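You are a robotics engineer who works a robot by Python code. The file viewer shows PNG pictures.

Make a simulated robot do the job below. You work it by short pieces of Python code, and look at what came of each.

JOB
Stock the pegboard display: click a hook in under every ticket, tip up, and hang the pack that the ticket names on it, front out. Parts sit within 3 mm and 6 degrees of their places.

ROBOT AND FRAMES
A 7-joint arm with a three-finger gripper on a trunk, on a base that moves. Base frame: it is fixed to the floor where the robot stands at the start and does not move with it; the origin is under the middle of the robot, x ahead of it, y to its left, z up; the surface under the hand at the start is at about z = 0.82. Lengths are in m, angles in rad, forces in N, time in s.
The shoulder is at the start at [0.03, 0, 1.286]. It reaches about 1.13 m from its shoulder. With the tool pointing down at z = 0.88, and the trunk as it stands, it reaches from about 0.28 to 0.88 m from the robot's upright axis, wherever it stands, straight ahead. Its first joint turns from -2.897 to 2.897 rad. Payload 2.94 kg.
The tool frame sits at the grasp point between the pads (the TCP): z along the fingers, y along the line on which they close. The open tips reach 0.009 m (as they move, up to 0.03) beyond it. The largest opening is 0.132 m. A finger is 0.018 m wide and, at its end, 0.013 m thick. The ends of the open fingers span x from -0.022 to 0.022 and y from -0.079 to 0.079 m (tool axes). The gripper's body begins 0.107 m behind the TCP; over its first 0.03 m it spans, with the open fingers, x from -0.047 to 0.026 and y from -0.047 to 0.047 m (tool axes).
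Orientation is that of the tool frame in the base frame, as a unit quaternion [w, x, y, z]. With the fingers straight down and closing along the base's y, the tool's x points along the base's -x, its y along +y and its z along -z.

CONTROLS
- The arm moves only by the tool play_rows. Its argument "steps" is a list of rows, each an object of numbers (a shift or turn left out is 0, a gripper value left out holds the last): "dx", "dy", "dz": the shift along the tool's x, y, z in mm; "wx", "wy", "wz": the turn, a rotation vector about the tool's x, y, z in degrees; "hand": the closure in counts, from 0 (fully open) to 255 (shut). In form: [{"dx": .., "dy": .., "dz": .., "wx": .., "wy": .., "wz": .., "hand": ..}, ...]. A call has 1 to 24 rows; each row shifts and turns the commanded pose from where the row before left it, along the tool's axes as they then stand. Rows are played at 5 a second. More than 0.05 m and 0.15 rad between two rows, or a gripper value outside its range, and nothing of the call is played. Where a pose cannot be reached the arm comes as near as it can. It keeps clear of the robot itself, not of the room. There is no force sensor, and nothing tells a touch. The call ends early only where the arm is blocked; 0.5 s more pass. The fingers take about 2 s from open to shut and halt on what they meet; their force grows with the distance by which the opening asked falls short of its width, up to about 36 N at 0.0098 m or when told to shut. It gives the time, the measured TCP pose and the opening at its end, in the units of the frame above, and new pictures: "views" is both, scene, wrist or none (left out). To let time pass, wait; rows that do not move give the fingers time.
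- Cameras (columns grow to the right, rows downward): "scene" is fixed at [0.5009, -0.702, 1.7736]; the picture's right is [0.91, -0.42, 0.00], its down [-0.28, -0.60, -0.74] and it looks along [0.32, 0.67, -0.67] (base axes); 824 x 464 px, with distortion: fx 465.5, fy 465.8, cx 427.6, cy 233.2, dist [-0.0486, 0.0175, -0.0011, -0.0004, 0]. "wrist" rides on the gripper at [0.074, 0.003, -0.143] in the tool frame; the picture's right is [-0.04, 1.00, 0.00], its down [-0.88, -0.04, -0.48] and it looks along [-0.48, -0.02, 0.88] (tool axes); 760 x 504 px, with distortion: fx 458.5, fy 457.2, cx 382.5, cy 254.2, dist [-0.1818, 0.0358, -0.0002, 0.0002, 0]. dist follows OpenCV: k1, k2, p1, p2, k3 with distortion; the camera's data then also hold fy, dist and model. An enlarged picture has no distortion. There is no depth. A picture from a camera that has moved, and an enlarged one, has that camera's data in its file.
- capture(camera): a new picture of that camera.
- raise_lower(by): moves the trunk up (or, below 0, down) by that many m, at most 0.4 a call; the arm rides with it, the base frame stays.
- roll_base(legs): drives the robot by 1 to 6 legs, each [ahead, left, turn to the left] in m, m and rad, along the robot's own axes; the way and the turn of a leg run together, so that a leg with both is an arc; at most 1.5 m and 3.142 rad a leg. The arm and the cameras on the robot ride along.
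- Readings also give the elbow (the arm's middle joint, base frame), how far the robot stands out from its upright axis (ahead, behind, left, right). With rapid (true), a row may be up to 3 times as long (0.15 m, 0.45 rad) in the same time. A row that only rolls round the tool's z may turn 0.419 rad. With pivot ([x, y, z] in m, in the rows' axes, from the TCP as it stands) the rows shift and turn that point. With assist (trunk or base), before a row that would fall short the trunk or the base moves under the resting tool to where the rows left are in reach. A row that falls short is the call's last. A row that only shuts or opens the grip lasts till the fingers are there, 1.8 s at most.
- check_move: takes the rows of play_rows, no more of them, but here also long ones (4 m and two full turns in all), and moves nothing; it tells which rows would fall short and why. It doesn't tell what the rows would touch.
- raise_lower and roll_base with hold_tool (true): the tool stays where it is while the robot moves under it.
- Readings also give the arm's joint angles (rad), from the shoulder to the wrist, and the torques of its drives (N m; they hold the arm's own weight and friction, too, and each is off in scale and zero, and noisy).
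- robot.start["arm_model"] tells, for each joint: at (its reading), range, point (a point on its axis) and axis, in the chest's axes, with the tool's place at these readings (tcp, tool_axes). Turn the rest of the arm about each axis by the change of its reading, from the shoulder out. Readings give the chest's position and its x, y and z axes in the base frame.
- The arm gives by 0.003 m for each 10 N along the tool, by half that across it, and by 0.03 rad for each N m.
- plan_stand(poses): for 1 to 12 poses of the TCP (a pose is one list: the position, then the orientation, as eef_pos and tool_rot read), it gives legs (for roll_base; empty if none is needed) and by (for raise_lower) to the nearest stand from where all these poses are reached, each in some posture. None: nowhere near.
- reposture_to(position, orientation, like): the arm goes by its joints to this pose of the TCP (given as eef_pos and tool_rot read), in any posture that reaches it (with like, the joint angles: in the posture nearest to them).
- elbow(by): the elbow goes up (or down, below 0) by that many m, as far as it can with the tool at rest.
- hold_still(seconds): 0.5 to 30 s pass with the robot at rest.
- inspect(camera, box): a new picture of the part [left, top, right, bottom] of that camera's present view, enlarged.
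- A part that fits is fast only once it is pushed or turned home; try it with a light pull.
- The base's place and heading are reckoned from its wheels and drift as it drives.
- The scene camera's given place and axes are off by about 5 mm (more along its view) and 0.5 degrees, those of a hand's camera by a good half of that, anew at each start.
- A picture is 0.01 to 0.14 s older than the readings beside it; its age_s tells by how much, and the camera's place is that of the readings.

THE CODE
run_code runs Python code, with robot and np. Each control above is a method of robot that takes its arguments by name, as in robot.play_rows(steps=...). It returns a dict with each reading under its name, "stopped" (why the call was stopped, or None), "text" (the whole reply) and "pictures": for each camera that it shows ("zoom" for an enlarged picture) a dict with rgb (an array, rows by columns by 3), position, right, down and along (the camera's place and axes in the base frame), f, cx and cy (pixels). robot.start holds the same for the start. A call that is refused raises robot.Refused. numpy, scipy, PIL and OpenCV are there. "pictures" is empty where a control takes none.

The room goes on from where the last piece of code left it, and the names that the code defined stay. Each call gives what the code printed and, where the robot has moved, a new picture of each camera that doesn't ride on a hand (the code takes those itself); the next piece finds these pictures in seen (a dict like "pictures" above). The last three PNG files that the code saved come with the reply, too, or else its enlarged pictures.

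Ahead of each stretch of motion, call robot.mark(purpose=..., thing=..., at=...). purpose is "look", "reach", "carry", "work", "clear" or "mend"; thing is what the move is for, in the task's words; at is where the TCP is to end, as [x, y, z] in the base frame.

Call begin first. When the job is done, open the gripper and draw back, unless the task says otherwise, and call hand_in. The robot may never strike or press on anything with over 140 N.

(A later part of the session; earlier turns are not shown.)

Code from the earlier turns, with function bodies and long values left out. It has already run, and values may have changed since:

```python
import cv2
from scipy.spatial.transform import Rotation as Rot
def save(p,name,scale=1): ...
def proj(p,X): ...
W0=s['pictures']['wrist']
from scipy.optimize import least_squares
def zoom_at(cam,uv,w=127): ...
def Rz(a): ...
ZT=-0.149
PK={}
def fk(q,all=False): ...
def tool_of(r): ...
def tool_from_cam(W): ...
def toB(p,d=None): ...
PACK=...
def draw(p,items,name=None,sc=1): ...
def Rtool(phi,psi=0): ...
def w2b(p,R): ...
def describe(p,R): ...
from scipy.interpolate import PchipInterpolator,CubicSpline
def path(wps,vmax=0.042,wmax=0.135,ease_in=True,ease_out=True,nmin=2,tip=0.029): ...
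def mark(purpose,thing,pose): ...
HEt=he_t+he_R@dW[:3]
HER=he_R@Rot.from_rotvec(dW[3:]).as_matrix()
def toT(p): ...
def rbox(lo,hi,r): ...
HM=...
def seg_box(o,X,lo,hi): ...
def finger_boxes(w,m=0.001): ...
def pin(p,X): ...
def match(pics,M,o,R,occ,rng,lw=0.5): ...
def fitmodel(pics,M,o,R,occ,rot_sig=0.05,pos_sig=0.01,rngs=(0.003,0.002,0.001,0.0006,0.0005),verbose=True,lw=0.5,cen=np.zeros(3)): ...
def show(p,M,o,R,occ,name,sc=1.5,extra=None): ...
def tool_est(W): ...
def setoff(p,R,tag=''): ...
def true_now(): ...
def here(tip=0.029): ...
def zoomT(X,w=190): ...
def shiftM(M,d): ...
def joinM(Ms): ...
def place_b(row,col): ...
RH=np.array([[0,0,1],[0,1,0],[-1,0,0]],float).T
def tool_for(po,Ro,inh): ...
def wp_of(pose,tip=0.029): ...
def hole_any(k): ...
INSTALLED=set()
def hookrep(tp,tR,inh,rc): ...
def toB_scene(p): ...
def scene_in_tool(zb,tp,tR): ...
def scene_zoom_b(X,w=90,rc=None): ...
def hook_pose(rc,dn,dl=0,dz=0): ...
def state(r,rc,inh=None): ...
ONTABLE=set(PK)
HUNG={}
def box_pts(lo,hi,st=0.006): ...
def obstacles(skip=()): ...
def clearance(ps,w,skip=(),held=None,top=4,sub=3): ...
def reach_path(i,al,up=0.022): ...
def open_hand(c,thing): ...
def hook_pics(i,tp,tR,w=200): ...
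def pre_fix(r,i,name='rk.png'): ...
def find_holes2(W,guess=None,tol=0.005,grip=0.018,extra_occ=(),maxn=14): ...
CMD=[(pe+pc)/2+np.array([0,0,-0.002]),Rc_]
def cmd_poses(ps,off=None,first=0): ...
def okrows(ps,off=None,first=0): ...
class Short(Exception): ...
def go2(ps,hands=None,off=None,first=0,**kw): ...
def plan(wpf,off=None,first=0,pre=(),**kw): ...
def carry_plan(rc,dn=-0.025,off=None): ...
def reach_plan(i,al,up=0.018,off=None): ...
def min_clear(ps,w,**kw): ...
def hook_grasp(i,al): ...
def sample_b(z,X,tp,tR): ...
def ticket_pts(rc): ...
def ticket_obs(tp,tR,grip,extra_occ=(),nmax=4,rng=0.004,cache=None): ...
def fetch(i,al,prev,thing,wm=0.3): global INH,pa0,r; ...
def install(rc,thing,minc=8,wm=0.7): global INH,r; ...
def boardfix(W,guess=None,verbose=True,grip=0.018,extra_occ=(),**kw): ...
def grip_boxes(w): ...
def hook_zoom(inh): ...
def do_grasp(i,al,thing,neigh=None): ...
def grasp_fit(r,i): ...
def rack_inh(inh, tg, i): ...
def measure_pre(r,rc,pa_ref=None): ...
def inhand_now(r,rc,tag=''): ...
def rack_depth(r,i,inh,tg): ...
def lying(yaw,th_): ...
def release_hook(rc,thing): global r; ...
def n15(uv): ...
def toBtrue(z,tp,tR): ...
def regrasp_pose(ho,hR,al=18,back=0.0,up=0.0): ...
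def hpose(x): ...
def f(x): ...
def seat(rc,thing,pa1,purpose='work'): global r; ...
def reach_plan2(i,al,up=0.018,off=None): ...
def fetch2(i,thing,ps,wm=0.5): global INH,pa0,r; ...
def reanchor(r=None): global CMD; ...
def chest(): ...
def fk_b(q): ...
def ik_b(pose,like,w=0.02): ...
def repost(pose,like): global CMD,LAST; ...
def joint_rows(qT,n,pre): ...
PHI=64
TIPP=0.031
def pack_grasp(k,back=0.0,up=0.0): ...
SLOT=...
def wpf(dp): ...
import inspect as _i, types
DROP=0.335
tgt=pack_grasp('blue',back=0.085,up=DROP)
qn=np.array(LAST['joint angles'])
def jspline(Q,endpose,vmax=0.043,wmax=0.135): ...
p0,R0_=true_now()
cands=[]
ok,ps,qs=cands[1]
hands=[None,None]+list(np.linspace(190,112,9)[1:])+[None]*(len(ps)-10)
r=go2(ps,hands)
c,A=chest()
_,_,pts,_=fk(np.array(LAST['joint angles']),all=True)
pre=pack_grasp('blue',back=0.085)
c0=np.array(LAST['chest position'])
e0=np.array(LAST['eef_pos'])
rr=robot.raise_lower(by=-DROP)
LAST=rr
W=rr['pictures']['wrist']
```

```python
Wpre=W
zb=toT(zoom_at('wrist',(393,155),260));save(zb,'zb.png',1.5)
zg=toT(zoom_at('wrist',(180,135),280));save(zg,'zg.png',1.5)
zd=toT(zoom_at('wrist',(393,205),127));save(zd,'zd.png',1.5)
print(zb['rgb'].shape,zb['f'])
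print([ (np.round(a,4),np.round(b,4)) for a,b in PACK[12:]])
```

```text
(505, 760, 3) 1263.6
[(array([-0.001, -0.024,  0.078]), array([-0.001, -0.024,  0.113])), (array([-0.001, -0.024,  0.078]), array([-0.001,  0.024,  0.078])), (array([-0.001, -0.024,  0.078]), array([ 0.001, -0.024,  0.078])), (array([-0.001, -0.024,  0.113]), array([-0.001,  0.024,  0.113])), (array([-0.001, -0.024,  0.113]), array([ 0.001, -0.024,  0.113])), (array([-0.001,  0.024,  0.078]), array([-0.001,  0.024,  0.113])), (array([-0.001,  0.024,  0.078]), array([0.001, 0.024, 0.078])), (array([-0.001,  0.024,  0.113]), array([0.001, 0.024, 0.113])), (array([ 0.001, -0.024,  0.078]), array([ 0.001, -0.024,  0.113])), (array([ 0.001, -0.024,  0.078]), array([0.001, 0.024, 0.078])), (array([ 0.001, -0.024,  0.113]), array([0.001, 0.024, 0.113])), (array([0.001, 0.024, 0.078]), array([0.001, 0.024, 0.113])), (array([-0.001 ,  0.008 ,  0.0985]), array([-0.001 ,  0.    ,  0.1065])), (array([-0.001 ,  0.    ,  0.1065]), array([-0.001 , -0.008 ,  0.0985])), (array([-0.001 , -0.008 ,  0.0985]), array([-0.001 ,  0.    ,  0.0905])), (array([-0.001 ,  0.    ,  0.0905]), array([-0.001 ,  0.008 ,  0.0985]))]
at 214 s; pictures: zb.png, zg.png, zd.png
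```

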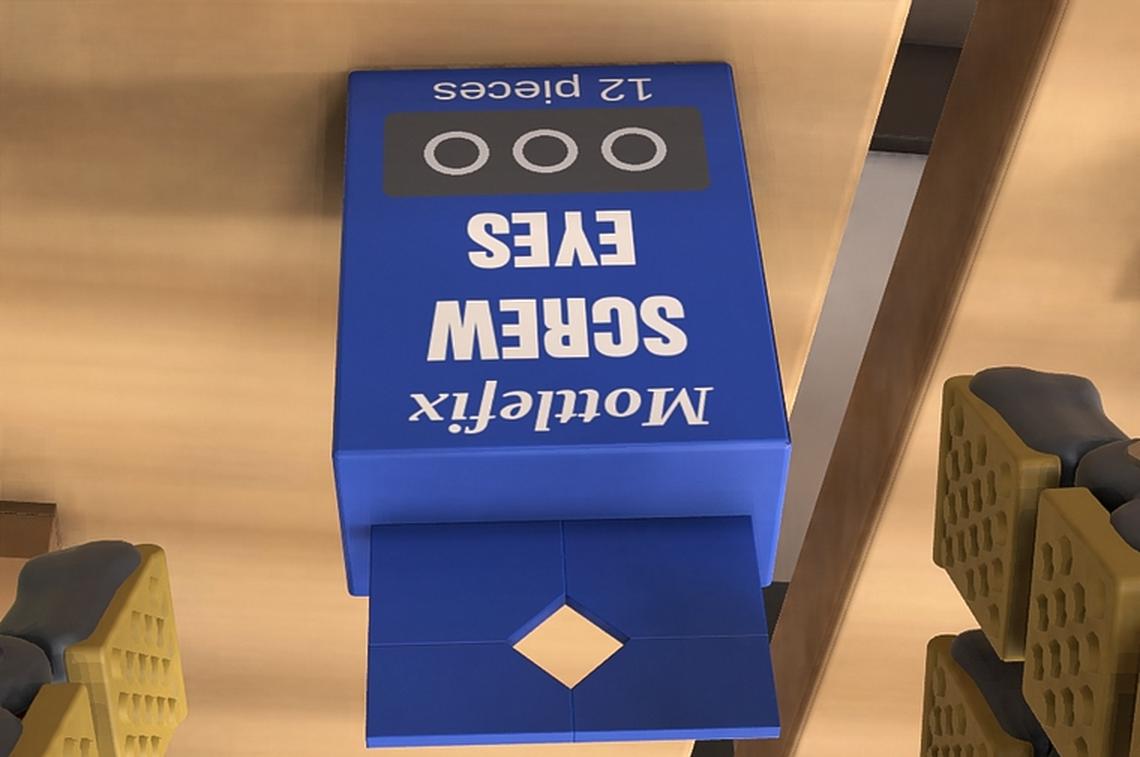

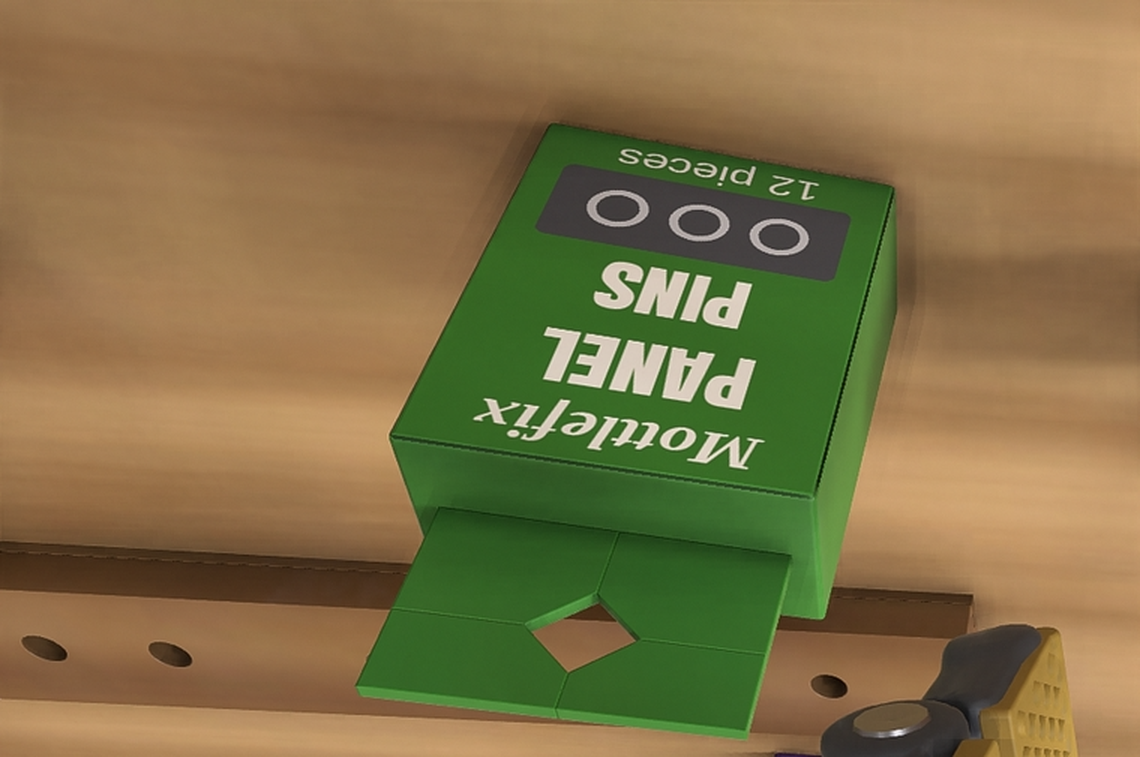

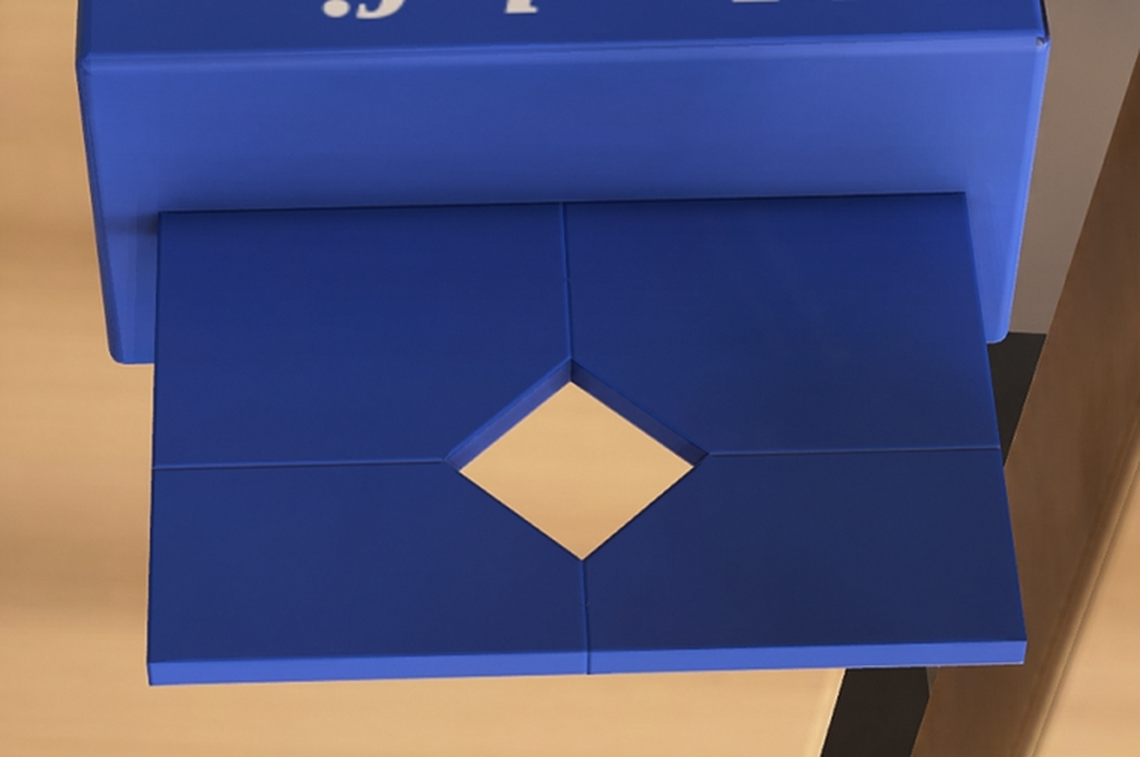

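```python
tp,tR=tool_est(Wpre)
def pk_pts(d):
    w,t,h,tw,tt,th,hz,hy,hv,tx=d
    P={}
    for s,nm in((-1,'-'),(1,'+')):
        P['fb'+nm]=(-t,s*w,0);P['ft'+nm]=(-t,s*w,h);P['bt'+nm]=(t,s*w,h);P['bb'+nm]=(t,s*w,0)
        P['tb'+nm]=(tx-tt,s*tw,h);P['tf'+nm]=(tx-tt,s*tw,th);P['tk'+nm]=(tx+tt,s*tw,th);P['d'+nm]=(tx-tt,s*hy,hz);P['s'+nm]=(tx-tt,s*tw,hz)
    P['db']=(tx-tt,0,hz-hv);P['dt']=(tx-tt,0,hz+hv);P['dbk']=(tx+tt,0,hz-hv)
    return {k:np.array(v) for k,v in P.items()}
obs=[('blue',zd,{'tb-':(161,212),'tb+':(964,193),'tf-':(148,662),'tf+':(1026,641),'tk-':(150,685),'tk+':(1024,663),'db':(571,358),'dt':(582,560),'d-':(444,460),'d+':(708,454),'dbk':(571,381),'s-':(153,467),'s+':(1000,448)}),
('blue',zb,{'fb-':(348,71),'fb+':(732,61),'ft-':(332,451),'ft+':(792,440),'bt-':(348,597),'bt+':(773,586)}),
('green',zg,{'fb-':(549,122),'fb+':(896,185),'ft-':(388,436),'ft+':(815,497),'bt+':(826,620),'bb+':(898,305),'tb-':(439,507),'tb+':(792,555),'tf-':(356,686),'tf+':(749,729),'tk-':(358,696),'tk+':(747,738),'db':(597,594),'dt':(568,672),'d-':(526,625),'d+':(640,640)})]
d0=np.array([.028,.013,.078,.024,.001,.113,.0985,.008,.008,0])
def f(x):
    P=pk_pts(x[:10]);dz=x[16];dR=Rot.from_rotvec([x[17],x[18],0]).as_matrix();rr=[]
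    for k,z,o in obs:
        pp=x[10:13] if k=='blue' else x[13:16]
        for nm,uv in o.items():
            X=np.r_[pp[:2],ZT+dz]+Rz(pp[2])@P[nm];Xt=(X-tp)@(dR@tR)
            rr+=list((pin(z,Xt[None])[0][0]-(np.array(uv)+0.5)/1.5+0.5)*(1263/z['f'])**0.5)
    return np.r_[rr,(dz-0.002)/0.002,x[17]/0.005,x[18]/0.005]
sol=least_squares(f,np.r_[d0,PK['blue'],PK['green'],0,0,0],x_scale=0.001);x=sol.x
print(np.round(x[:10]*1000,2),x[10:16],np.round(x[16]*1000,2),np.degrees(x[17:]));print(np.round(sol.fun,1))
cov=np.linalg.inv(sol.jac.T@sol.jac);print(np.round(np.sqrt(np.diag(cov))[:10]*1000,2))
```

```text
[ 27.82  12.59  79.64  23.94   0.94 113.58  99.65   7.4    7.47   0.53] [-0.285   0.4383  0.1106 -0.2921  0.3263 -0.1122] 2.0 [0.05   0.2339]
[-1.1 -0.2  0.4 -0.4 -0.3  0.3  0.5 -0.4 -0.1 -0.5 -0.3 -0.7  0.1  0.5
  0.3 -0.1  0.7  0.3 -0.1  0.1 -0.1  0.  -0.4  0.5  0.1 -0.5  0.3 -1.1
 -0.3  0.2 -0.   1.8  0.7  1.9  0.3 -1.  -0.8 -0.6  0.3 -0.5 -0.  -0.7
 -1.5 -0.4  0.  -0.6 -1.  -1.   0.2  2.5  0.7  0.2  0.4 -0.4 -0.1  0.4
 -2.1  1.   1.6  0.   0.4  0.8  0.4 -0.7  0.5  0.4 -0.6 -0.1  0.6 -0.8
  0.   0.2  0.8]
[0.23 0.14 0.67 0.2  0.06 0.93 0.83 0.09 0.11 0.16]
at 214 s; pictures: none, as the robot has not moved
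```

```python
def pack_model(w=.028,t=.013,h=.080,tw=.024,tt=.001,th=.114,hz=.100,hd=.0075,r=0.001):
    E=rbox((-t,-w,0),(t,w,h),r)
    Et=[e for e in rbox((-tt,-tw,h),(tt,tw,th),0.00001) if not(abs(e[0][2]-h)<1e-4 and abs(e[1][2]-h)<1e-4)]
    Ed=[]
    for sx in(-1,1):
        for sy in(-1,1):
            for sz in(-1,1):
                A=np.array([sx*tt,sy*hd,hz]);B=np.array([sx*tt,0,hz+sz*hd]);A2=A+(B-A)*0.12;B2=B+(A-B)*0.03
                Ed.append((A2,B2,0.00001,np.array([sx,0,0.]),-np.array([0,sy,sz])/2**.5))
    boxes=[((-t,-w,0),(t,w,h)),((-tt,-tw,h),(tt,-hd-.001,th)),((-tt,hd+.001,h),(tt,tw,th)),((-tt,-tw,h),(tt,tw,hz-hd-.002)),((-tt,-tw,hz+hd+.001),(tt,tw,th))]
    return dict(edges=E+Et+Ed,boxes=boxes,caps=[],circles=[])
PM=pack_model();PCEN=np.array([0,0,0.07])
def edge_report(pics,M,o,R,occ):
    ms=match(pics,M,o,R,occ,0.0008);out={}
    for p,Pm,tg,n,w,ID in ms:
        uv,dep=pin(p,o+Pm@R.T);e=((tg-uv)*n).sum(1)*dep/p['f']*1000
        for j in set(ID): out.setdefault(j,[]).extend(e[ID==j])
    for j,e in sorted(out.items()):
        A,B=M['edges'][j][:2];print('   ',j,np.round(A*1000),np.round(B*1000),len(e),'%.2f'%np.median(e))
occ=finger_boxes(0.074)
for k,pp,pics in(('blue',x[10:13],[zb,zd]),('green',x[13:16],[zg])):
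    o=tR.T@(np.r_[pp[:2],ZT+0.002]-tp);R=tR.T@Rz(pp[2])
    o,R=fitmodel(pics,PM,o,R,occ,cen=PCEN,rot_sig=0.02,rngs=(0.002,0.001,0.0006,0.0005));edge_report(pics,PM,o,R,occ)
    print(k,np.round(tp+tR@o,4),np.round(np.degrees(Rot.from_matrix(tR@R).as_rotvec()),2))
    show(pics[0],PM,o,R,occ,k+'.png')
```

```text
fit n=598 med|e|=0.036mm inl=1.00 d=[ 1.5  -0.14 -0.85] mm rot=[-0.09  0.07  0.02] deg
    1 [-12. -27.  79.] [ 12. -27.  79.] 46 0.00
    3 [-12.  27.  79.] [12. 27. 79.] 46 0.09
    4 [-12. -27.   1.] [-12.  27.   1.] 53 0.00
    7 [ 12. -27.  79.] [12. 27. 79.] 8 0.10
    8 [-12. -27.   1.] [-12. -27.  79.] 80 0.00
    9 [-12.  27.   1.] [-12.  27.  79.] 78 -0.10
    15 [  1. -24. 114.] [  1.  24. 114.] 90 0.00
    16 [ -1. -24.  80.] [ -1. -24. 114.] 66 0.04
    17 [-1. 24. 80.] [ -1.  24. 114.] 66 0.08
    21 [ -1.  -7. 101.] [ -1.  -0. 107.] 16 -0.07
    23 [ -1.   7. 101.] [ -1.   0. 107.] 16 -0.02
    24 [ 1. -7. 99.] [ 1. -0. 93.] 16 -0.07
    26 [ 1.  7. 99.] [ 1.  0. 93.] 16 -0.09
blue [-0.2836  0.4382 -0.1478] [-0.09  0.06  6.36]
  fit n=400 med|e|=0.007mm inl=0.96 d=[ 1.65 -0.48 -0.9 ] mm rot=[ 0.02  0.05 -0.34] deg
    1 [-12. -27.  79.] [ 12. -27.  79.] 20 0.00
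    2 [-12.  27.   1.] [12. 27.  1.] 23 0.00
    4 [-12. -27.   1.] [-12.  27.   1.] 53 0.00
    7 [ 12. -27.  79.] [12. 27. 79.] 7 0.00
    8 [-12. -27.   1.] [-12. -27.  79.] 77 0.00
    11 [12. 27.  1.] [12. 27. 79.] 77 0.00
    15 [  1. -24. 114.] [  1.  24. 114.] 47 0.00
    16 [ -1. -24.  80.] [ -1. -24. 114.] 33 0.00
    19 [ 1. 24. 80.] [  1.  24. 114.] 31 0.00
    21 [ -1.  -7. 101.] [ -1.  -0. 107.] 8 -0.10
    23 [ -1.   7. 101.] [ -1.   0. 107.] 8 0.00
    24 [ 1. -7. 99.] [ 1. -0. 93.] 8 0.00
    26 [ 1.  7. 99.] [ 1.  0. 93.] 8 -0.05
green [-0.2906  0.3257 -0.1479] [ 0.02  0.05 -6.77]
at 214 s; pictures: blue.png, green.png
```

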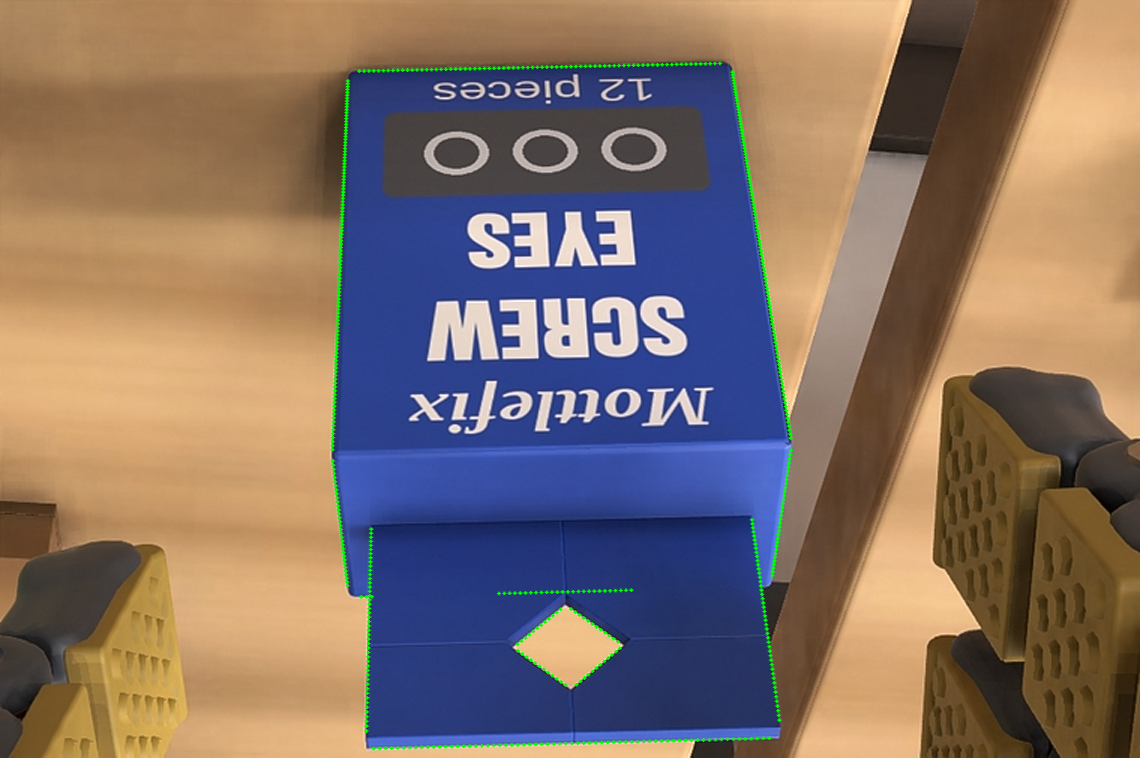

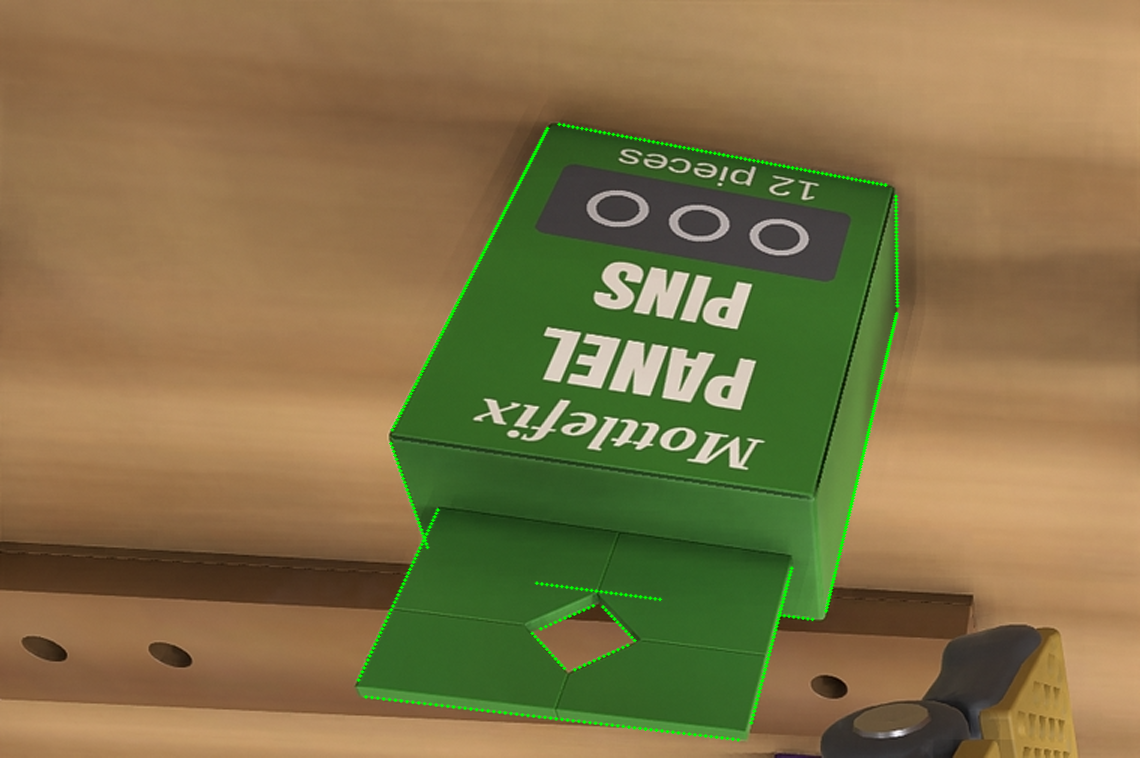

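```python
_pm=pack_model
def pack_model2():
    M=_pm(hd=0.0076);E=[]
    for A,B,r,n1,n2 in M['edges']:
        if abs(A[0]-0.012)<1e-5 and abs(B[0]-0.012)<1e-5 and abs(A[2]-0.079)<1e-5 and abs(B[2]-0.079)<1e-5:
            E.append((A,np.array([A[0],-0.012,A[2]]),r,n1,n2));E.append((np.array([A[0],0.012,A[2]]),B,r,n1,n2))
        else: E.append((A,B,r,n1,n2))
    M['edges']=E;return M
PM=pack_model2();HOLE=np.array([0,0,0.100])
PBOX=[((-.013,-.028,0),(.013,.028,.080)),((-.001,-.024,.08),(.001,.024,.114))]
PP=np.vstack([box_pts(*b) for b in PBOX])
PCOR=np.array([[sx*.013,sy*.028,z] for sx in(-1,1) for sy in(-1,1) for z in(0,.08)]+[[0,sy*.024,.114] for sy in(-1,1)])
def pack_zooms(o,R,tab=True):
    Wt=toT(W0);uv=proj(Wt,o+PCOR@R.T);c=(uv.min(0)+uv.max(0))/2;w=max(127,np.ptp(uv[:,0])+36,(np.ptp(uv[:,1])+30)*760/504)
    pics=[toT(zoom_at('wrist',c,min(w,750)))]
    if tab: pics.append(toT(zoom_at('wrist',proj(Wt,o+R@HOLE)[0],max(127,0.08*458/np.linalg.norm(o+R@HOLE-HEt)))))
    return pics
def pack_fit(o,R,grip,name=None,rngs=(0.004,0.003,0.002,0.001,0.0006,0.0005),rot_sig=0.03,tab=True,occ=None):
    pics=pack_zooms(o,R,tab);occ=finger_boxes(grip) if occ is None else occ
    o,R=fitmodel(pics,PM,o,R,occ,cen=PCEN,rot_sig=rot_sig,rngs=rngs)
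    if name: show(pics[0],PM,o,R,occ,name,sc=1)
    return o,R
def table_fix(k,tp,tR,grip,name=None,tab=False):
    o=tR.T@(np.r_[PK[k][:2],ZT]-tp);R=tR.T@Rz(PK[k][2]);o,R=pack_fit(o,R,grip,name,tab=tab,rot_sig=0.02)
    X=tp+tR@o;rv=Rot.from_matrix(tR@R).as_rotvec();print('  ',k,np.round(X*1000,1),np.round(np.degrees(rv),2),'was',np.round(PK[k][:2]*1000,1),round(np.degrees(PK[k][2]),1))
    return X,rv
X,rv=table_fix('blue',tp,tR,0.074,tab=True);dz=ZT-X[2];tp2=tp+[-0.001,0,dz]
PK['blue']=np.r_[X[0]-0.001,X[1],rv[2]]
X,rv=table_fix('green',tp2,tR,0.074);PK['green']=np.r_[X[:2],rv[2]]
setoff(tp2,tR,'pre blue')
def pack_grasp(k,back=0.0,up=0.0):
    n_,l_,yaw=PK[k];R=Rtool(PHI,np.degrees(yaw));G=np.array([n_,l_,ZT])+Rz(yaw)@np.array([0.005,0,0.044])
    return G-R[:,2]*(TIPP+back)+[0,0,up],R
def roll_blend(ps,Rfrom):
    # take out the little roll that the true start pose has
    return ps
g=pack_grasp('blue')
ps=path([here(),wp_of(pack_grasp('blue',0.05)),wp_of(g)],vmax=0.03)
print(len(ps),clearance(ps,0.074))
r=go2(ps+[g],[None]*len(ps)+[157])
r=robot.play_rows(steps=[{}],views='wrist') if False else r
W=r['pictures']['wrist'];save(W,'w.png');print(r['grip_width'])
```

```text
fit n=609 med|e|=0.013mm inl=1.00 d=[ 2.49 -0.49  1.08] mm rot=[-0.11  0.07 -1.78] deg
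   blue [-283.5  438.2 -147.9] [-0.12  0.07  6.35] was [-286.   438.5] 8.1
  fit n=398 med|e|=0.001mm inl=0.97 d=[0.6  1.03 0.06] mm rot=[ 0.02  0.02 -0.18] deg
   green [-291.6  325.7 -148.9] [ 0.02  0.02 -6.78] was [-292.3  324.7] -6.6
 true p=[-331.7  429.5    2.2] phi=63.96 psi=8.17 roll=0.32  off [-2.28 -2.46  1.95] [0.32 0.   0.04]
5 blue 9 thumb@2 | green 22 thumb2@4 | table 35 fing@4 | rack 78 thumb@4
t 217.1 rows 6 grip 0.0551 q [-0.887, -0.093, 0.969, 1.187, -0.438, 0.787, 1.016]
 cmd  p=[-290.8  439.7  -79.1] phi=64.03 psi=6.31 roll=-0.32
 eef  p=[-291.3  437.9  -76.1] phi=64.17 psi=6.40 roll=-0.34
 cam  p=[-291.9  437.6  -76.1] phi=64.09 psi=6.37 roll=-0.31
0.0551
at 217 s; pictures: scene, w.png
```

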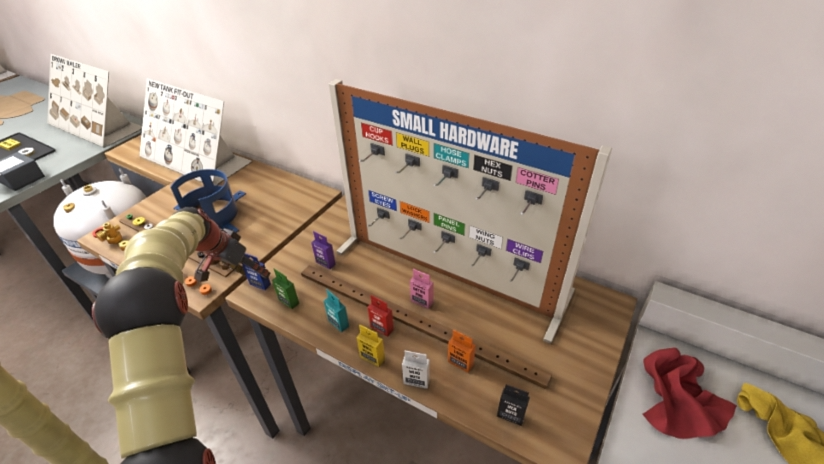

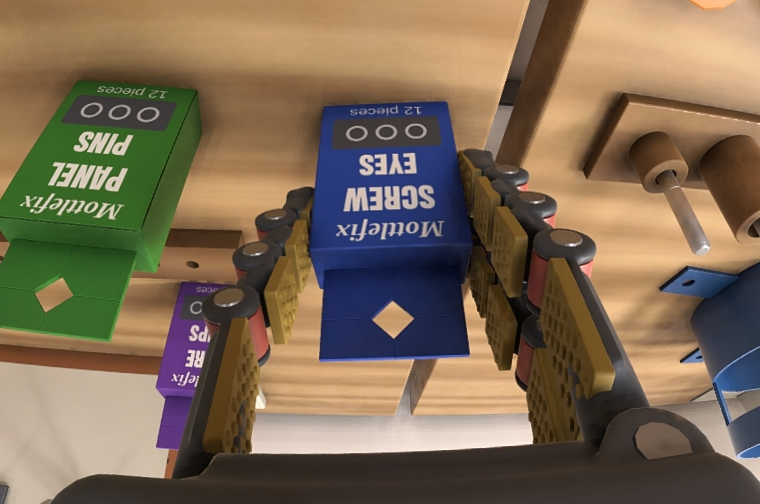

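```python
def nominal_ih(k):
    p,R=pack_grasp(k);return R.T@(np.r_[PK[k][:2],ZT]-p),R.T@Rz(PK[k][2])
def ih_rep(IH):
    n0=(Rtool(PHI).T@(-np.array([0.005,0,0.044])+Rtool(PHI)[:,2]*TIPP),Rtool(PHI).T)
    print('  in hand: hole off (pack axes) mm',np.round(n0[1].T@(IH[0]+IH[1]@HOLE-n0[0]-n0[1]@HOLE)*1000,2),'rot deg',np.round(np.degrees(Rot.from_matrix(n0[1].T@IH[1]).as_rotvec()),2))
IH=pack_fit(*nominal_ih('blue'),0.056,'ih.png');ih_rep(IH)
def tool_for_pack(H,yaw=0.0,IH_=None,Rp=None):
    o,R=IH if IH_ is None else IH_;Rp=Rz(np.radians(yaw)) if Rp is None else Rp;Rt=Rp@R.T
    return np.array(H,float)-Rp@HOLE-Rt@o,Rt
def pack_of(pose,IH_=None):
    o,R=IH if IH_ is None else IH_;return pose[0]+pose[1]@(o+R@HOLE),pose[1]@R
def gpath(poses,vmax=0.042,wmax=0.135,ein=(0.35,0.75),eout=(0.7,0.3),nmin=2):
    Rf=poses[0][1];A=np.array([np.r_[p,Rot.from_matrix(R@Rf.T).as_rotvec()] for p,R in poses])
    dist=lambda a,b:max(np.linalg.norm(a[:3]-b[:3])/vmax,np.linalg.norm(a[3:]-b[3:])/wmax,1e-6)
    t=np.r_[0,np.cumsum([dist(A[i],A[i+1]) for i in range(len(A)-1)])]
    f=PchipInterpolator(t,A);tt=np.linspace(0,t[-1],300);S=f(tt)
    sl=np.r_[0,np.cumsum([dist(S[i],S[i+1]) for i in range(299)])];L=sl[-1]
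    for n in range(nmin,80):
        wt=np.ones(n)
        a=min(n,len(ein));wt[:a]=np.minimum(wt[:a],ein[:a])
        b=min(n,len(eout))
        if b: wt[-b:]=np.minimum(wt[-b:],eout[-b:])
        if wt.sum()>=L: break
    ts=np.interp(np.cumsum(wt)/wt.sum()*L,sl,tt)
    return [(a[:3],Rot.from_rotvec(a[3:]).as_matrix()@Rf) for a in f(ts)]
def clr_held(ps,k,top=5): return clearance(ps,0.056,skip=(k,),held=(IH,PBOX),top=top)
NPRE=-0.115;ZTH=0.0083
k='blue';H0,Rp0=pack_of(true_now());print(np.round(H0,4),np.round(np.degrees(Rot.from_matrix(Rp0).as_rotvec()),2))
P=place_b(*SLOT[k]);print(P)
y0=np.degrees(PK[k][2])
wp=[true_now(),tool_for_pack(H0+[0,0,0.07],y0),tool_for_pack([-0.255,0.395,0.088],y0*0.7),tool_for_pack([-0.19,0.30,0.092],y0*0.3),tool_for_pack([-0.14,0.22,0.045],0),tool_for_pack(P+[NPRE,0,ZTH],0)]
ps=gpath(wp);print(len(ps),clr_held(ps[1:],k),okrows(ps))
print(np.round([pack_of(p)[0] for p in ps],3))
```

```text
fit n=432 med|e|=0.010mm inl=0.93 d=[ 1.63 -0.28 -1.17] mm rot=[0.36 0.78 0.27] deg
  in hand: hole off (pack axes) mm [ 2.04 -0.47 -1.17] rot deg [0.36 0.78 0.27]
[-0.2825  0.438  -0.0502] [0.32 0.8  6.62]
[0.     0.2032 0.    ]
Traceback (most recent call last):
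  File "code27", line 23, in clearance
    O=obstacles(skip);GB=grip_boxes(w);best={}
  File "code27", line 11, in obstacles
    for rc in INSTALLED: O['inst%d%d'%rc]=place_b(*rc)+HP@RH.T
                                          ~~~~~~~^^^^^
  File "code21", line 29, in place_b
    def place_b(row,col): return (hole_b((row,col,0))+hole_b((row,col,1)))/2
                                  ~~~~~~^^^^^^^^^^^^^
  File "code7", line 4, in hole_b
    return np.array([0,-((c-2)*4*P+(h-0.5)*P),(1-r)*8*P])
           ~~~~~~~~^^^^^^^^^^^^^^^^^^^^^^^^^^^^^^^^^^^^^^
ValueError: setting an array element with a sequence. The requested array has an inhomogeneous shape after 1 dimensions. The detected shape was (3,) + inhomogeneous part.
at 217 s; pictures: ih.png
```

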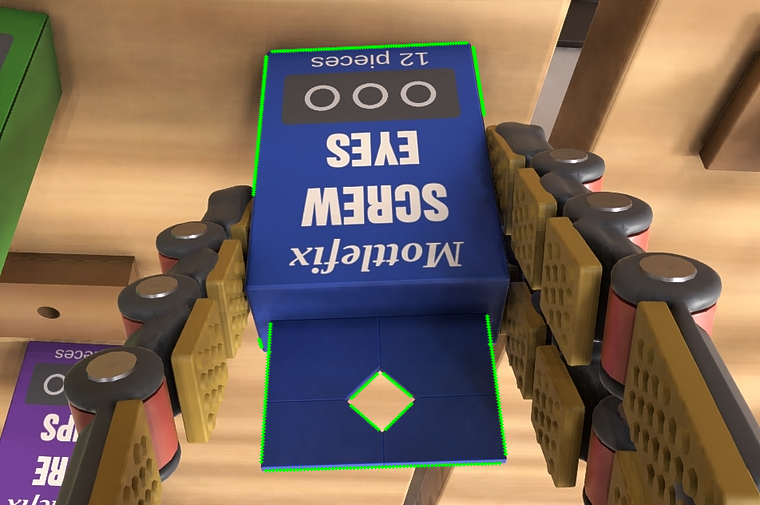

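```python
P=0.0254
import builtins,dis
def gnames(code):
    s={i.argval for i in dis.get_instructions(code) if i.opname=='LOAD_GLOBAL'}
    for c_ in code.co_consts:
        if isinstance(c_,types.CodeType): s|=gnames(c_)
    return s
used={}
for nm_,fn_ in list(globals().items()):
    if isinstance(fn_,types.FunctionType) and fn_.__code__.co_filename.startswith('code'):
        for g_ in gnames(fn_.__code__):
            if g_ in globals() and not isinstance(globals()[g_],(types.FunctionType,types.ModuleType,type)): used.setdefault(g_,[]).append(nm_)
for g_,v_ in sorted(used.items()): print(g_,v_[:6])
print(place_b(1,0),place_b(0,4))
ps=gpath(wp);print(len(ps),clr_held(ps[1:],k),okrows(ps))
print(np.round([pack_of(p)[0] for p in ps],3))
```

```text
ALLH ['find_holes2', 'scene_zoom_b']
AX ['fk']
B0 ['toB0', 'fitboard', 'toB_scene']
BORD ['find_holes2']
BP ['toB', 'b2w', 'w2b', 'j1_point', 'reanchor']
CMD ['rows_for', 'play', 'setoff', 'true_now', 'fetch', 'ik_b']
FIX ['setoff']
HA ['find_holes2']
HELD_H ['carry_plan', 'install']
HER ['toT', 'tool_est', 'find_holes2', 'boardfix', 'ticket_obs', 'rack_depth']
HEt ['toT', 'tool_est', 'find_holes2', 'boardfix', 'rack_inh', 'ticket_obs']
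HK ['rackfix', 'obstacles', 'hook_grasp', 'hook_pics', 'rack_inh', 'grasp_fit']
HM ['rackfix', 'measure_pre', 'seat', 'grasp_fit', 'release_hook']
HOLE ['pack_zooms', 'ih_rep', 'tool_for_pack', 'pack_of']
HP ['obstacles']
HUNG ['obstacles']
IH ['tool_for_pack', 'pack_of', 'clr_held']
INH ['hook_pose', 'state', 'carry_plan', 'measure_pre', 'inhand_now', 'install']
INRACK ['obstacles', 'pre_fix', 'fetch', 'grasp_fit', 'rack_depth', 'fetch2']
INSTALLED ['find_holes2', 'scene_zoom_b', 'obstacles', 'seat']
J1 ['azim']
LAST ['j1_point', 'reanchor', 'chest', 'ik_b', 'joint_rows']
LOG ['play', 'setoff', 'repost']
OFF ['setoff', 'true_now', 'tocmd', 'go2', 'cmd_poses', 'fetch']
OFFI ['install']
OFFP ['fetch', 'fetch2']
ONTABLE ['obstacles']
P ['hole_b', 'hole_any']
PBOX ['clr_held']
PCEN ['pack_fit']
PCOR ['pack_zooms']
PHI ['pack_grasp', 'ih_rep']
PK ['obstacles', 'pack_grasp', 'table_fix', 'nominal_ih']
PM ['pack_fit']
PP ['obstacles']
PT ['fk', 'j1_point']
R0 ['fk']
RB0 ['toB0', 'toB_scene']
RH ['hookrep', 'hook_pose', 'obstacles', 'seat', 'release_hook']
Rt ['t_on_y']
SB ['scene_zoom_b']
T0 ['fk']
TIP ['hook_grasp', 'regrasp_pose']
TIPP ['pack_grasp', 'ih_rep']
W0 ['zoomT', 'rackfix', 'ticket_obs', 'hook_zoom', 'pack_zooms']
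Z ['zoom', 'nuv']
ZT ['f', 'obstacles', 'pack_grasp', 'table_fix', 'nominal_ih']
dS ['toB_scene']
dW ['toB']
e ['wpf']
h0 ['wpf']
he_R ['tool_from_cam', 'tray']
he_t ['tool_from_cam', 'tray']
obs ['f']
obsS ['res0']
obsW ['res0']
pt ['t_on_y']
q0 ['fk']
r ['fetch', 'install', 'seat', 'release_hook', 'fetch2']
robot ['zoom', 'zoom_at', 'play', 'mark', 'chk', 'open_hand']
tR ['f', 'hpose']
th ['fitboard']
tp ['f']
[0.     0.2032 0.    ] [ 0.     -0.2032  0.2032]
13 inst10 31 held@11 | purple 34 held@8 | green 34 held@3 | table 41 held@0 | rack 60 held@11 (True, 'every row is in reach')
[[-0.283  0.438 -0.037]
 [-0.283  0.438 -0.007]
 [-0.282  0.437  0.031]
 [-0.272  0.421  0.065]
 [-0.255  0.396  0.088]
 [-0.234  0.364  0.09 ]
 [-0.212  0.332  0.092]
 [-0.19   0.3    0.092]
 [-0.171  0.267  0.083]
 [-0.155  0.238  0.063]
 [-0.135  0.216  0.039]
 [-0.121  0.206  0.018]
 [-0.115  0.203  0.008]]
at 217 s; pictures: scene
```

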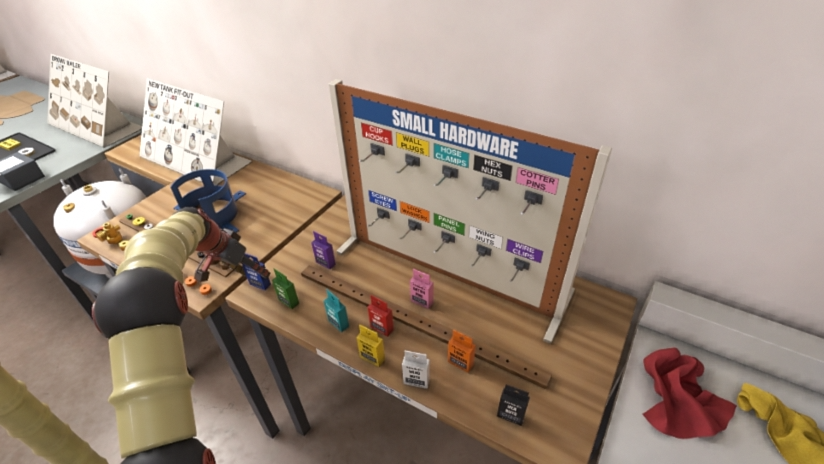

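```python
NH=-0.038
mark('carry','SCREW EYES pack',tool_for_pack(place_b(*SLOT[k])+[NH,0,-0.0035]))
r=go2(ps);ONTABLE.discard(k)
W=r['pictures']['wrist'];save(W,'w.png',1.5)
IH=pack_fit(*IH,0.056,'ih.png',rngs=(0.002,0.001,0.0006,0.0005));ih_rep(IH)
```

```text
t 220.2 rows 13 grip 0.0551 q [-0.403, -0.073, 0.853, 1.19, -0.262, 0.75, 0.539]
 cmd  p=[-123.   206.   -20.8] phi=63.21 psi=-0.31 roll=-0.68
 eef  p=[-123.6  204.3  -19.4] phi=63.36 psi=-0.51 roll=-0.48
 cam  p=[-123.1  205.   -18.8] phi=63.26 psi=-0.54 roll=-0.62
  fit n=432 med|e|=0.010mm inl=0.93 d=[0.01 0.   0.01] mm rot=[-0.   -0.05  0.  ] deg
  in hand: hole off (pack axes) mm [ 2.02 -0.47 -1.16] rot deg [0.36 0.73 0.27]
at 220 s; pictures: scene, w.png, ih.png
```

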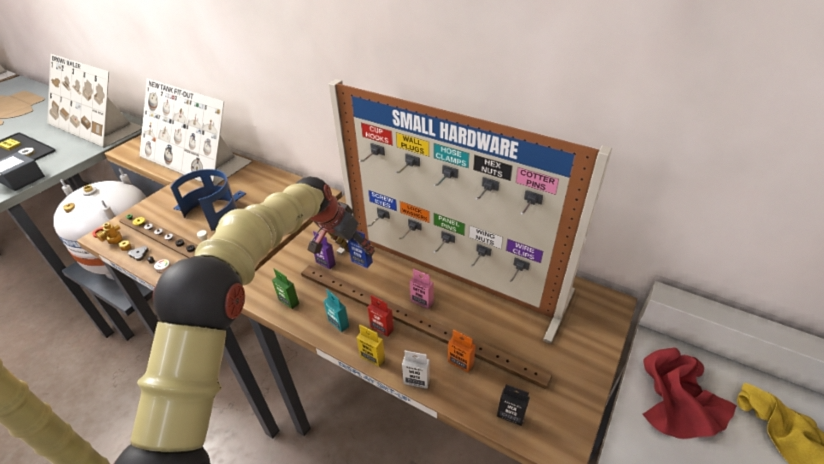

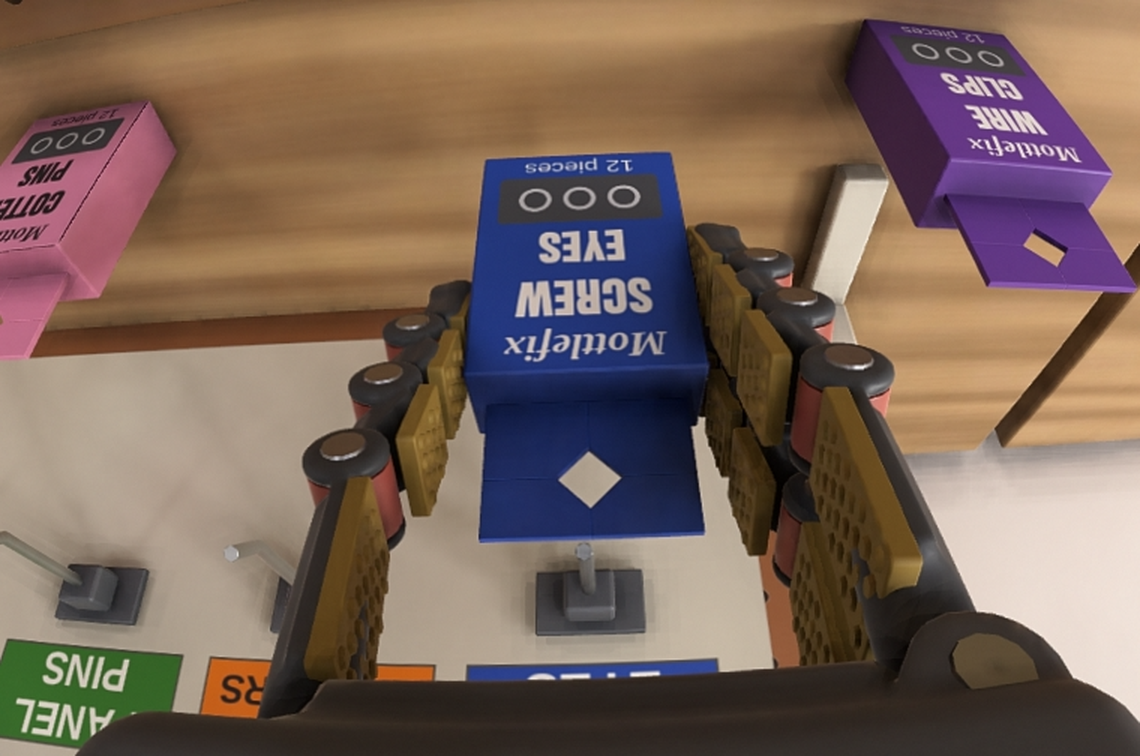

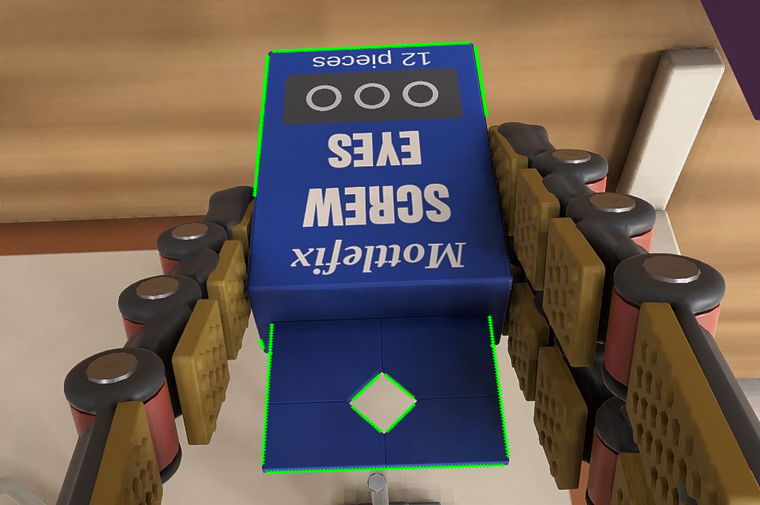

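```python
def aabbs(boxes,o,R,step=0.008,m=0.001):
    out=[]
    for lo,hi in boxes:
        lo=np.array(lo,float);hi=np.array(hi,float);st=step if hi[0]-lo[0]>0.005 else 0.003
        zs=np.linspace(lo[2],hi[2],int((hi[2]-lo[2])/st)+2);xs=np.linspace(lo[0],hi[0],3 if hi[0]-lo[0]>0.005 else 2)
        for z0,z1 in zip(zs[:-1],zs[1:]):
            for x0,x1 in zip(xs[:-1],xs[1:]):
                C=o+np.array([[a,b,c] for a in(x0,x1) for b in(lo[1],hi[1]) for c in(z0,z1)])@R.T;out.append((C.min(0)-m,C.max(0)+m))
    return out
def hookfix(W,rc,held=True,grip=0.056,guess=None,name='hk.png',rngs=(0.005,0.003,0.002,0.001,0.0006,0.0005)):
    tp,tR=tool_est(W);gp=tp+[-0.001,0,-0.002] if guess is None else guess
    occ=finger_boxes(grip,0.002)+(aabbs(PBOX,*IH,m=0.0005) if held else [])
    for kk,o_ in HUNG.items():
        if abs(o_[1]-gp[1])<0.35: occ+=aabbs(PBOX,tR.T@(o_-gp),tR.T,step=0.016,m=0.002)
    Wt=toT(W0);Ms=[];pics=[];used=[]
    for rc2 in sorted(INSTALLED,key=lambda t:np.linalg.norm(place_b(*t)-place_b(*rc))):
        Xt=(place_b(*rc2)+np.array([[0,0,0],[-.0765,0,.008],[0,.02,.012],[0,-.02,.012],[0,.02,-.012],[0,-.02,-.012]])-gp)@tR;c=(Xt-HEt)@HER
        if c[0,2]<0.05 or abs(c[0,0]/c[0,2])>0.95 or abs(c[0,1]/c[0,2])>0.55: continue
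        uv=proj(Wt,Xt)
        if not(15<uv[0,0]<745 and 15<uv[0,1]<440): continue
        hid=np.zeros(6,bool)
        for lo,hi in occ: hid|=seg_box(HEt,Xt,lo,hi)
        if hid.sum()>=5: continue
        pics.append(toT(zoom_at('wrist',(uv.min(0)+uv.max(0))/2,max(127,np.ptp(uv[:,0])+30,(np.ptp(uv[:,1])+26)*1.5))))
        Ms.append(shiftM(HM,RH.T@(place_b(*rc2)-place_b(*rc))));used.append(rc2)
    M=joinM(Ms);o,R=tR.T@(place_b(*rc)-gp),tR.T@RH
    o,R=fitmodel(pics,M,o,R,occ,rot_sig=0.002,pos_sig=0.005,rngs=rngs,cen=np.array([0,0,0.03]))
    tR2=RH@R.T;tp2=place_b(*rc)-tR2@o
    print('  hooks used',used,'vs reading',np.round((tp2-tp)*1000,1),np.round(np.degrees(Rot.from_matrix(tR2@tR.T).as_rotvec()),2))
    if name:
        ims=[show(p_,M,o,R,occ,None,sc=1)[:504] for p_ in pics[:2]];save(np.hstack([cv2.resize(i_,(760,504)) for i_ in ims]),name)
    return tp2,tR2,occ
def hang_rep(pose,rc):
    H,Rp=pack_of(pose);print('  hole rel. place mm',np.round((H-place_b(*rc))*1000,2),'pack rot deg',np.round(np.degrees(Rot.from_matrix(Rp).as_rotvec()),2))
rc=SLOT[k]
tp2,tR2,occ=hookfix(W,rc);hang_rep((tp2,tR2),rc)
try:
    bp=boardfix(W,(tp2,tR2),grip=0.056,extra_occ=occ);hang_rep(bp,rc)
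except AssertionError as ex: print(ex)
X,rv=table_fix('purple',tp2,tR2,0.056,'pu.png')
```

```text
fit n=457 med|e|=0.064mm inl=0.93 d=[ 0.53 -1.13 -1.17] mm rot=[-0.04  0.02  0.11] deg
  hooks used [(1, 0), (1, 2)] vs reading [-2.2  1.1 -2.6] [ 0.11 -0.02  0.04]
  hole rel. place mm [-115.01    2.55    5.75] pack rot deg [-0.16 -0.03 -0.24]
  holes 0 med -1.000 ticket pts 0 med -1.000 inl 0.00 vs reading [-2.2  1.1 -2.6] [0. 0. 0.]
too few landmarks
  fit n=410 med|e|=0.002mm inl=0.98 d=[-0.15  0.03 -0.88] mm rot=[-0.07  0.11 -0.14] deg
   purple [-128.8  332.5 -149.9] [-0.07  0.11 -3.14] was [-128.5  332.5] -3.0
at 220 s; pictures: hk.png, pu.png
```

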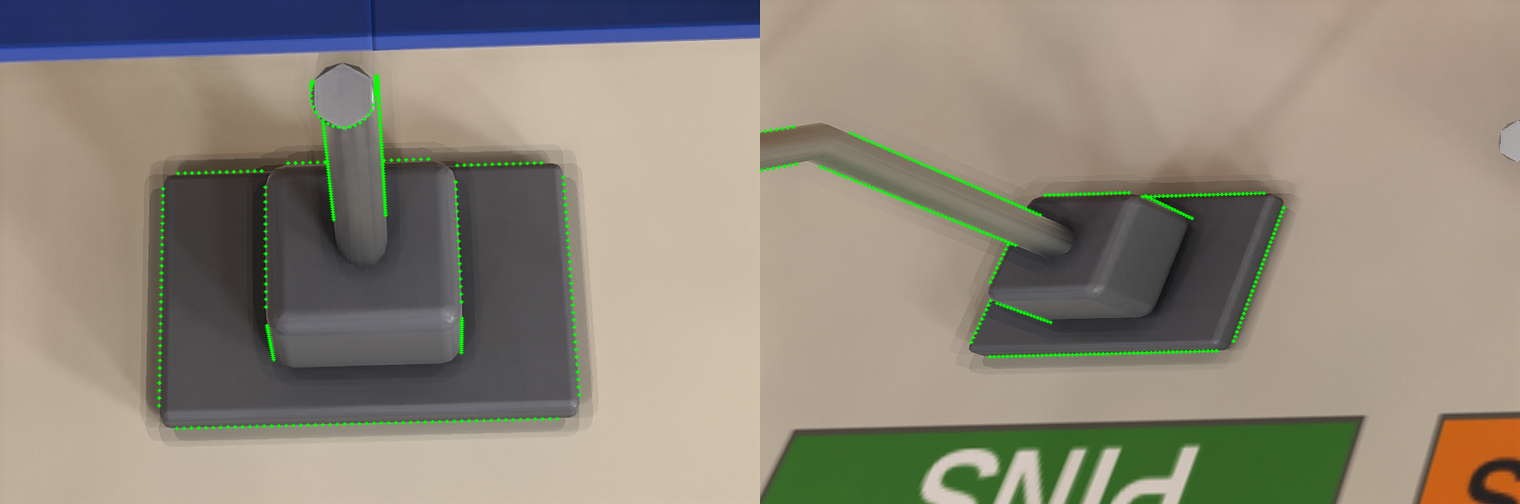

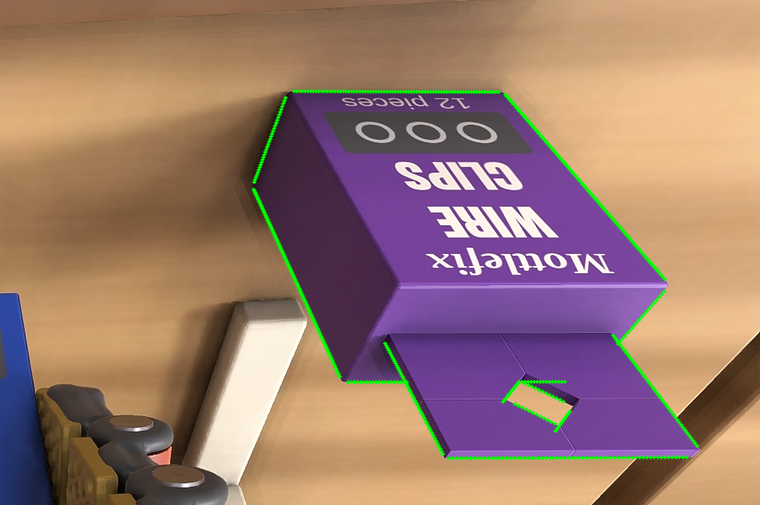

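```python
PK['purple']=np.r_[X[:2],rv[2]]
setoff(tp2,tR2,'prehang blue')
def hp_(rc,n,z,l=0): return tool_for_pack(place_b(*rc)+[n,l,z])
ps=[hp_(rc,-0.108,0.0075,0.0008),hp_(rc,-0.096,0.0083),hp_(rc,-0.087,0.0083),hp_(rc,-0.083,0.0083)]
r=go2(ps);W=r['pictures']['wrist'];save(W,'w.png',1.5)
tp2,tR2,occ=hookfix(W,rc,guess=true_now()[0]);hang_rep((tp2,tR2),rc)
zt=zoomT(IH[0]+IH[1]@HOLE,160);save(zt,'zt.png')
```

```text
true p=[-125.3  206.1  -21.4] phi=63.24 psi=-0.51 roll=-0.52  off [-2.28  0.05 -0.61] [ 0.17  0.03 -0.2 ]
t 221.3 rows 4 grip 0.0551 q [-0.375, 0.002, 0.838, 1.098, -0.234, 0.768, 0.483]
 cmd  p=[-91.  203.5 -18.2] phi=63.24 psi=-0.08 roll=-0.53
 eef  p=[-90.6 200.7 -17.2] phi=62.97 psi=-0.14 roll=-0.45
 cam  p=[-88.9 201.6 -15.1] phi=62.89 psi=-0.15 roll=-0.53
  fit n=262 med|e|=0.070mm inl=0.96 d=[-0.33  0.83  1.52] mm rot=[-0.01  0.03  0.17] deg
  hooks used [(1, 0), (1, 2)] vs reading [-2.8  1.1 -3.5] [ 0.17 -0.03  0.01]
  hole rel. place mm [-81.66  -0.77   8.66] pack rot deg [ 0.   -0.41  0.14]
at 221 s; pictures: scene, w.png, hk.png, zt.png
```

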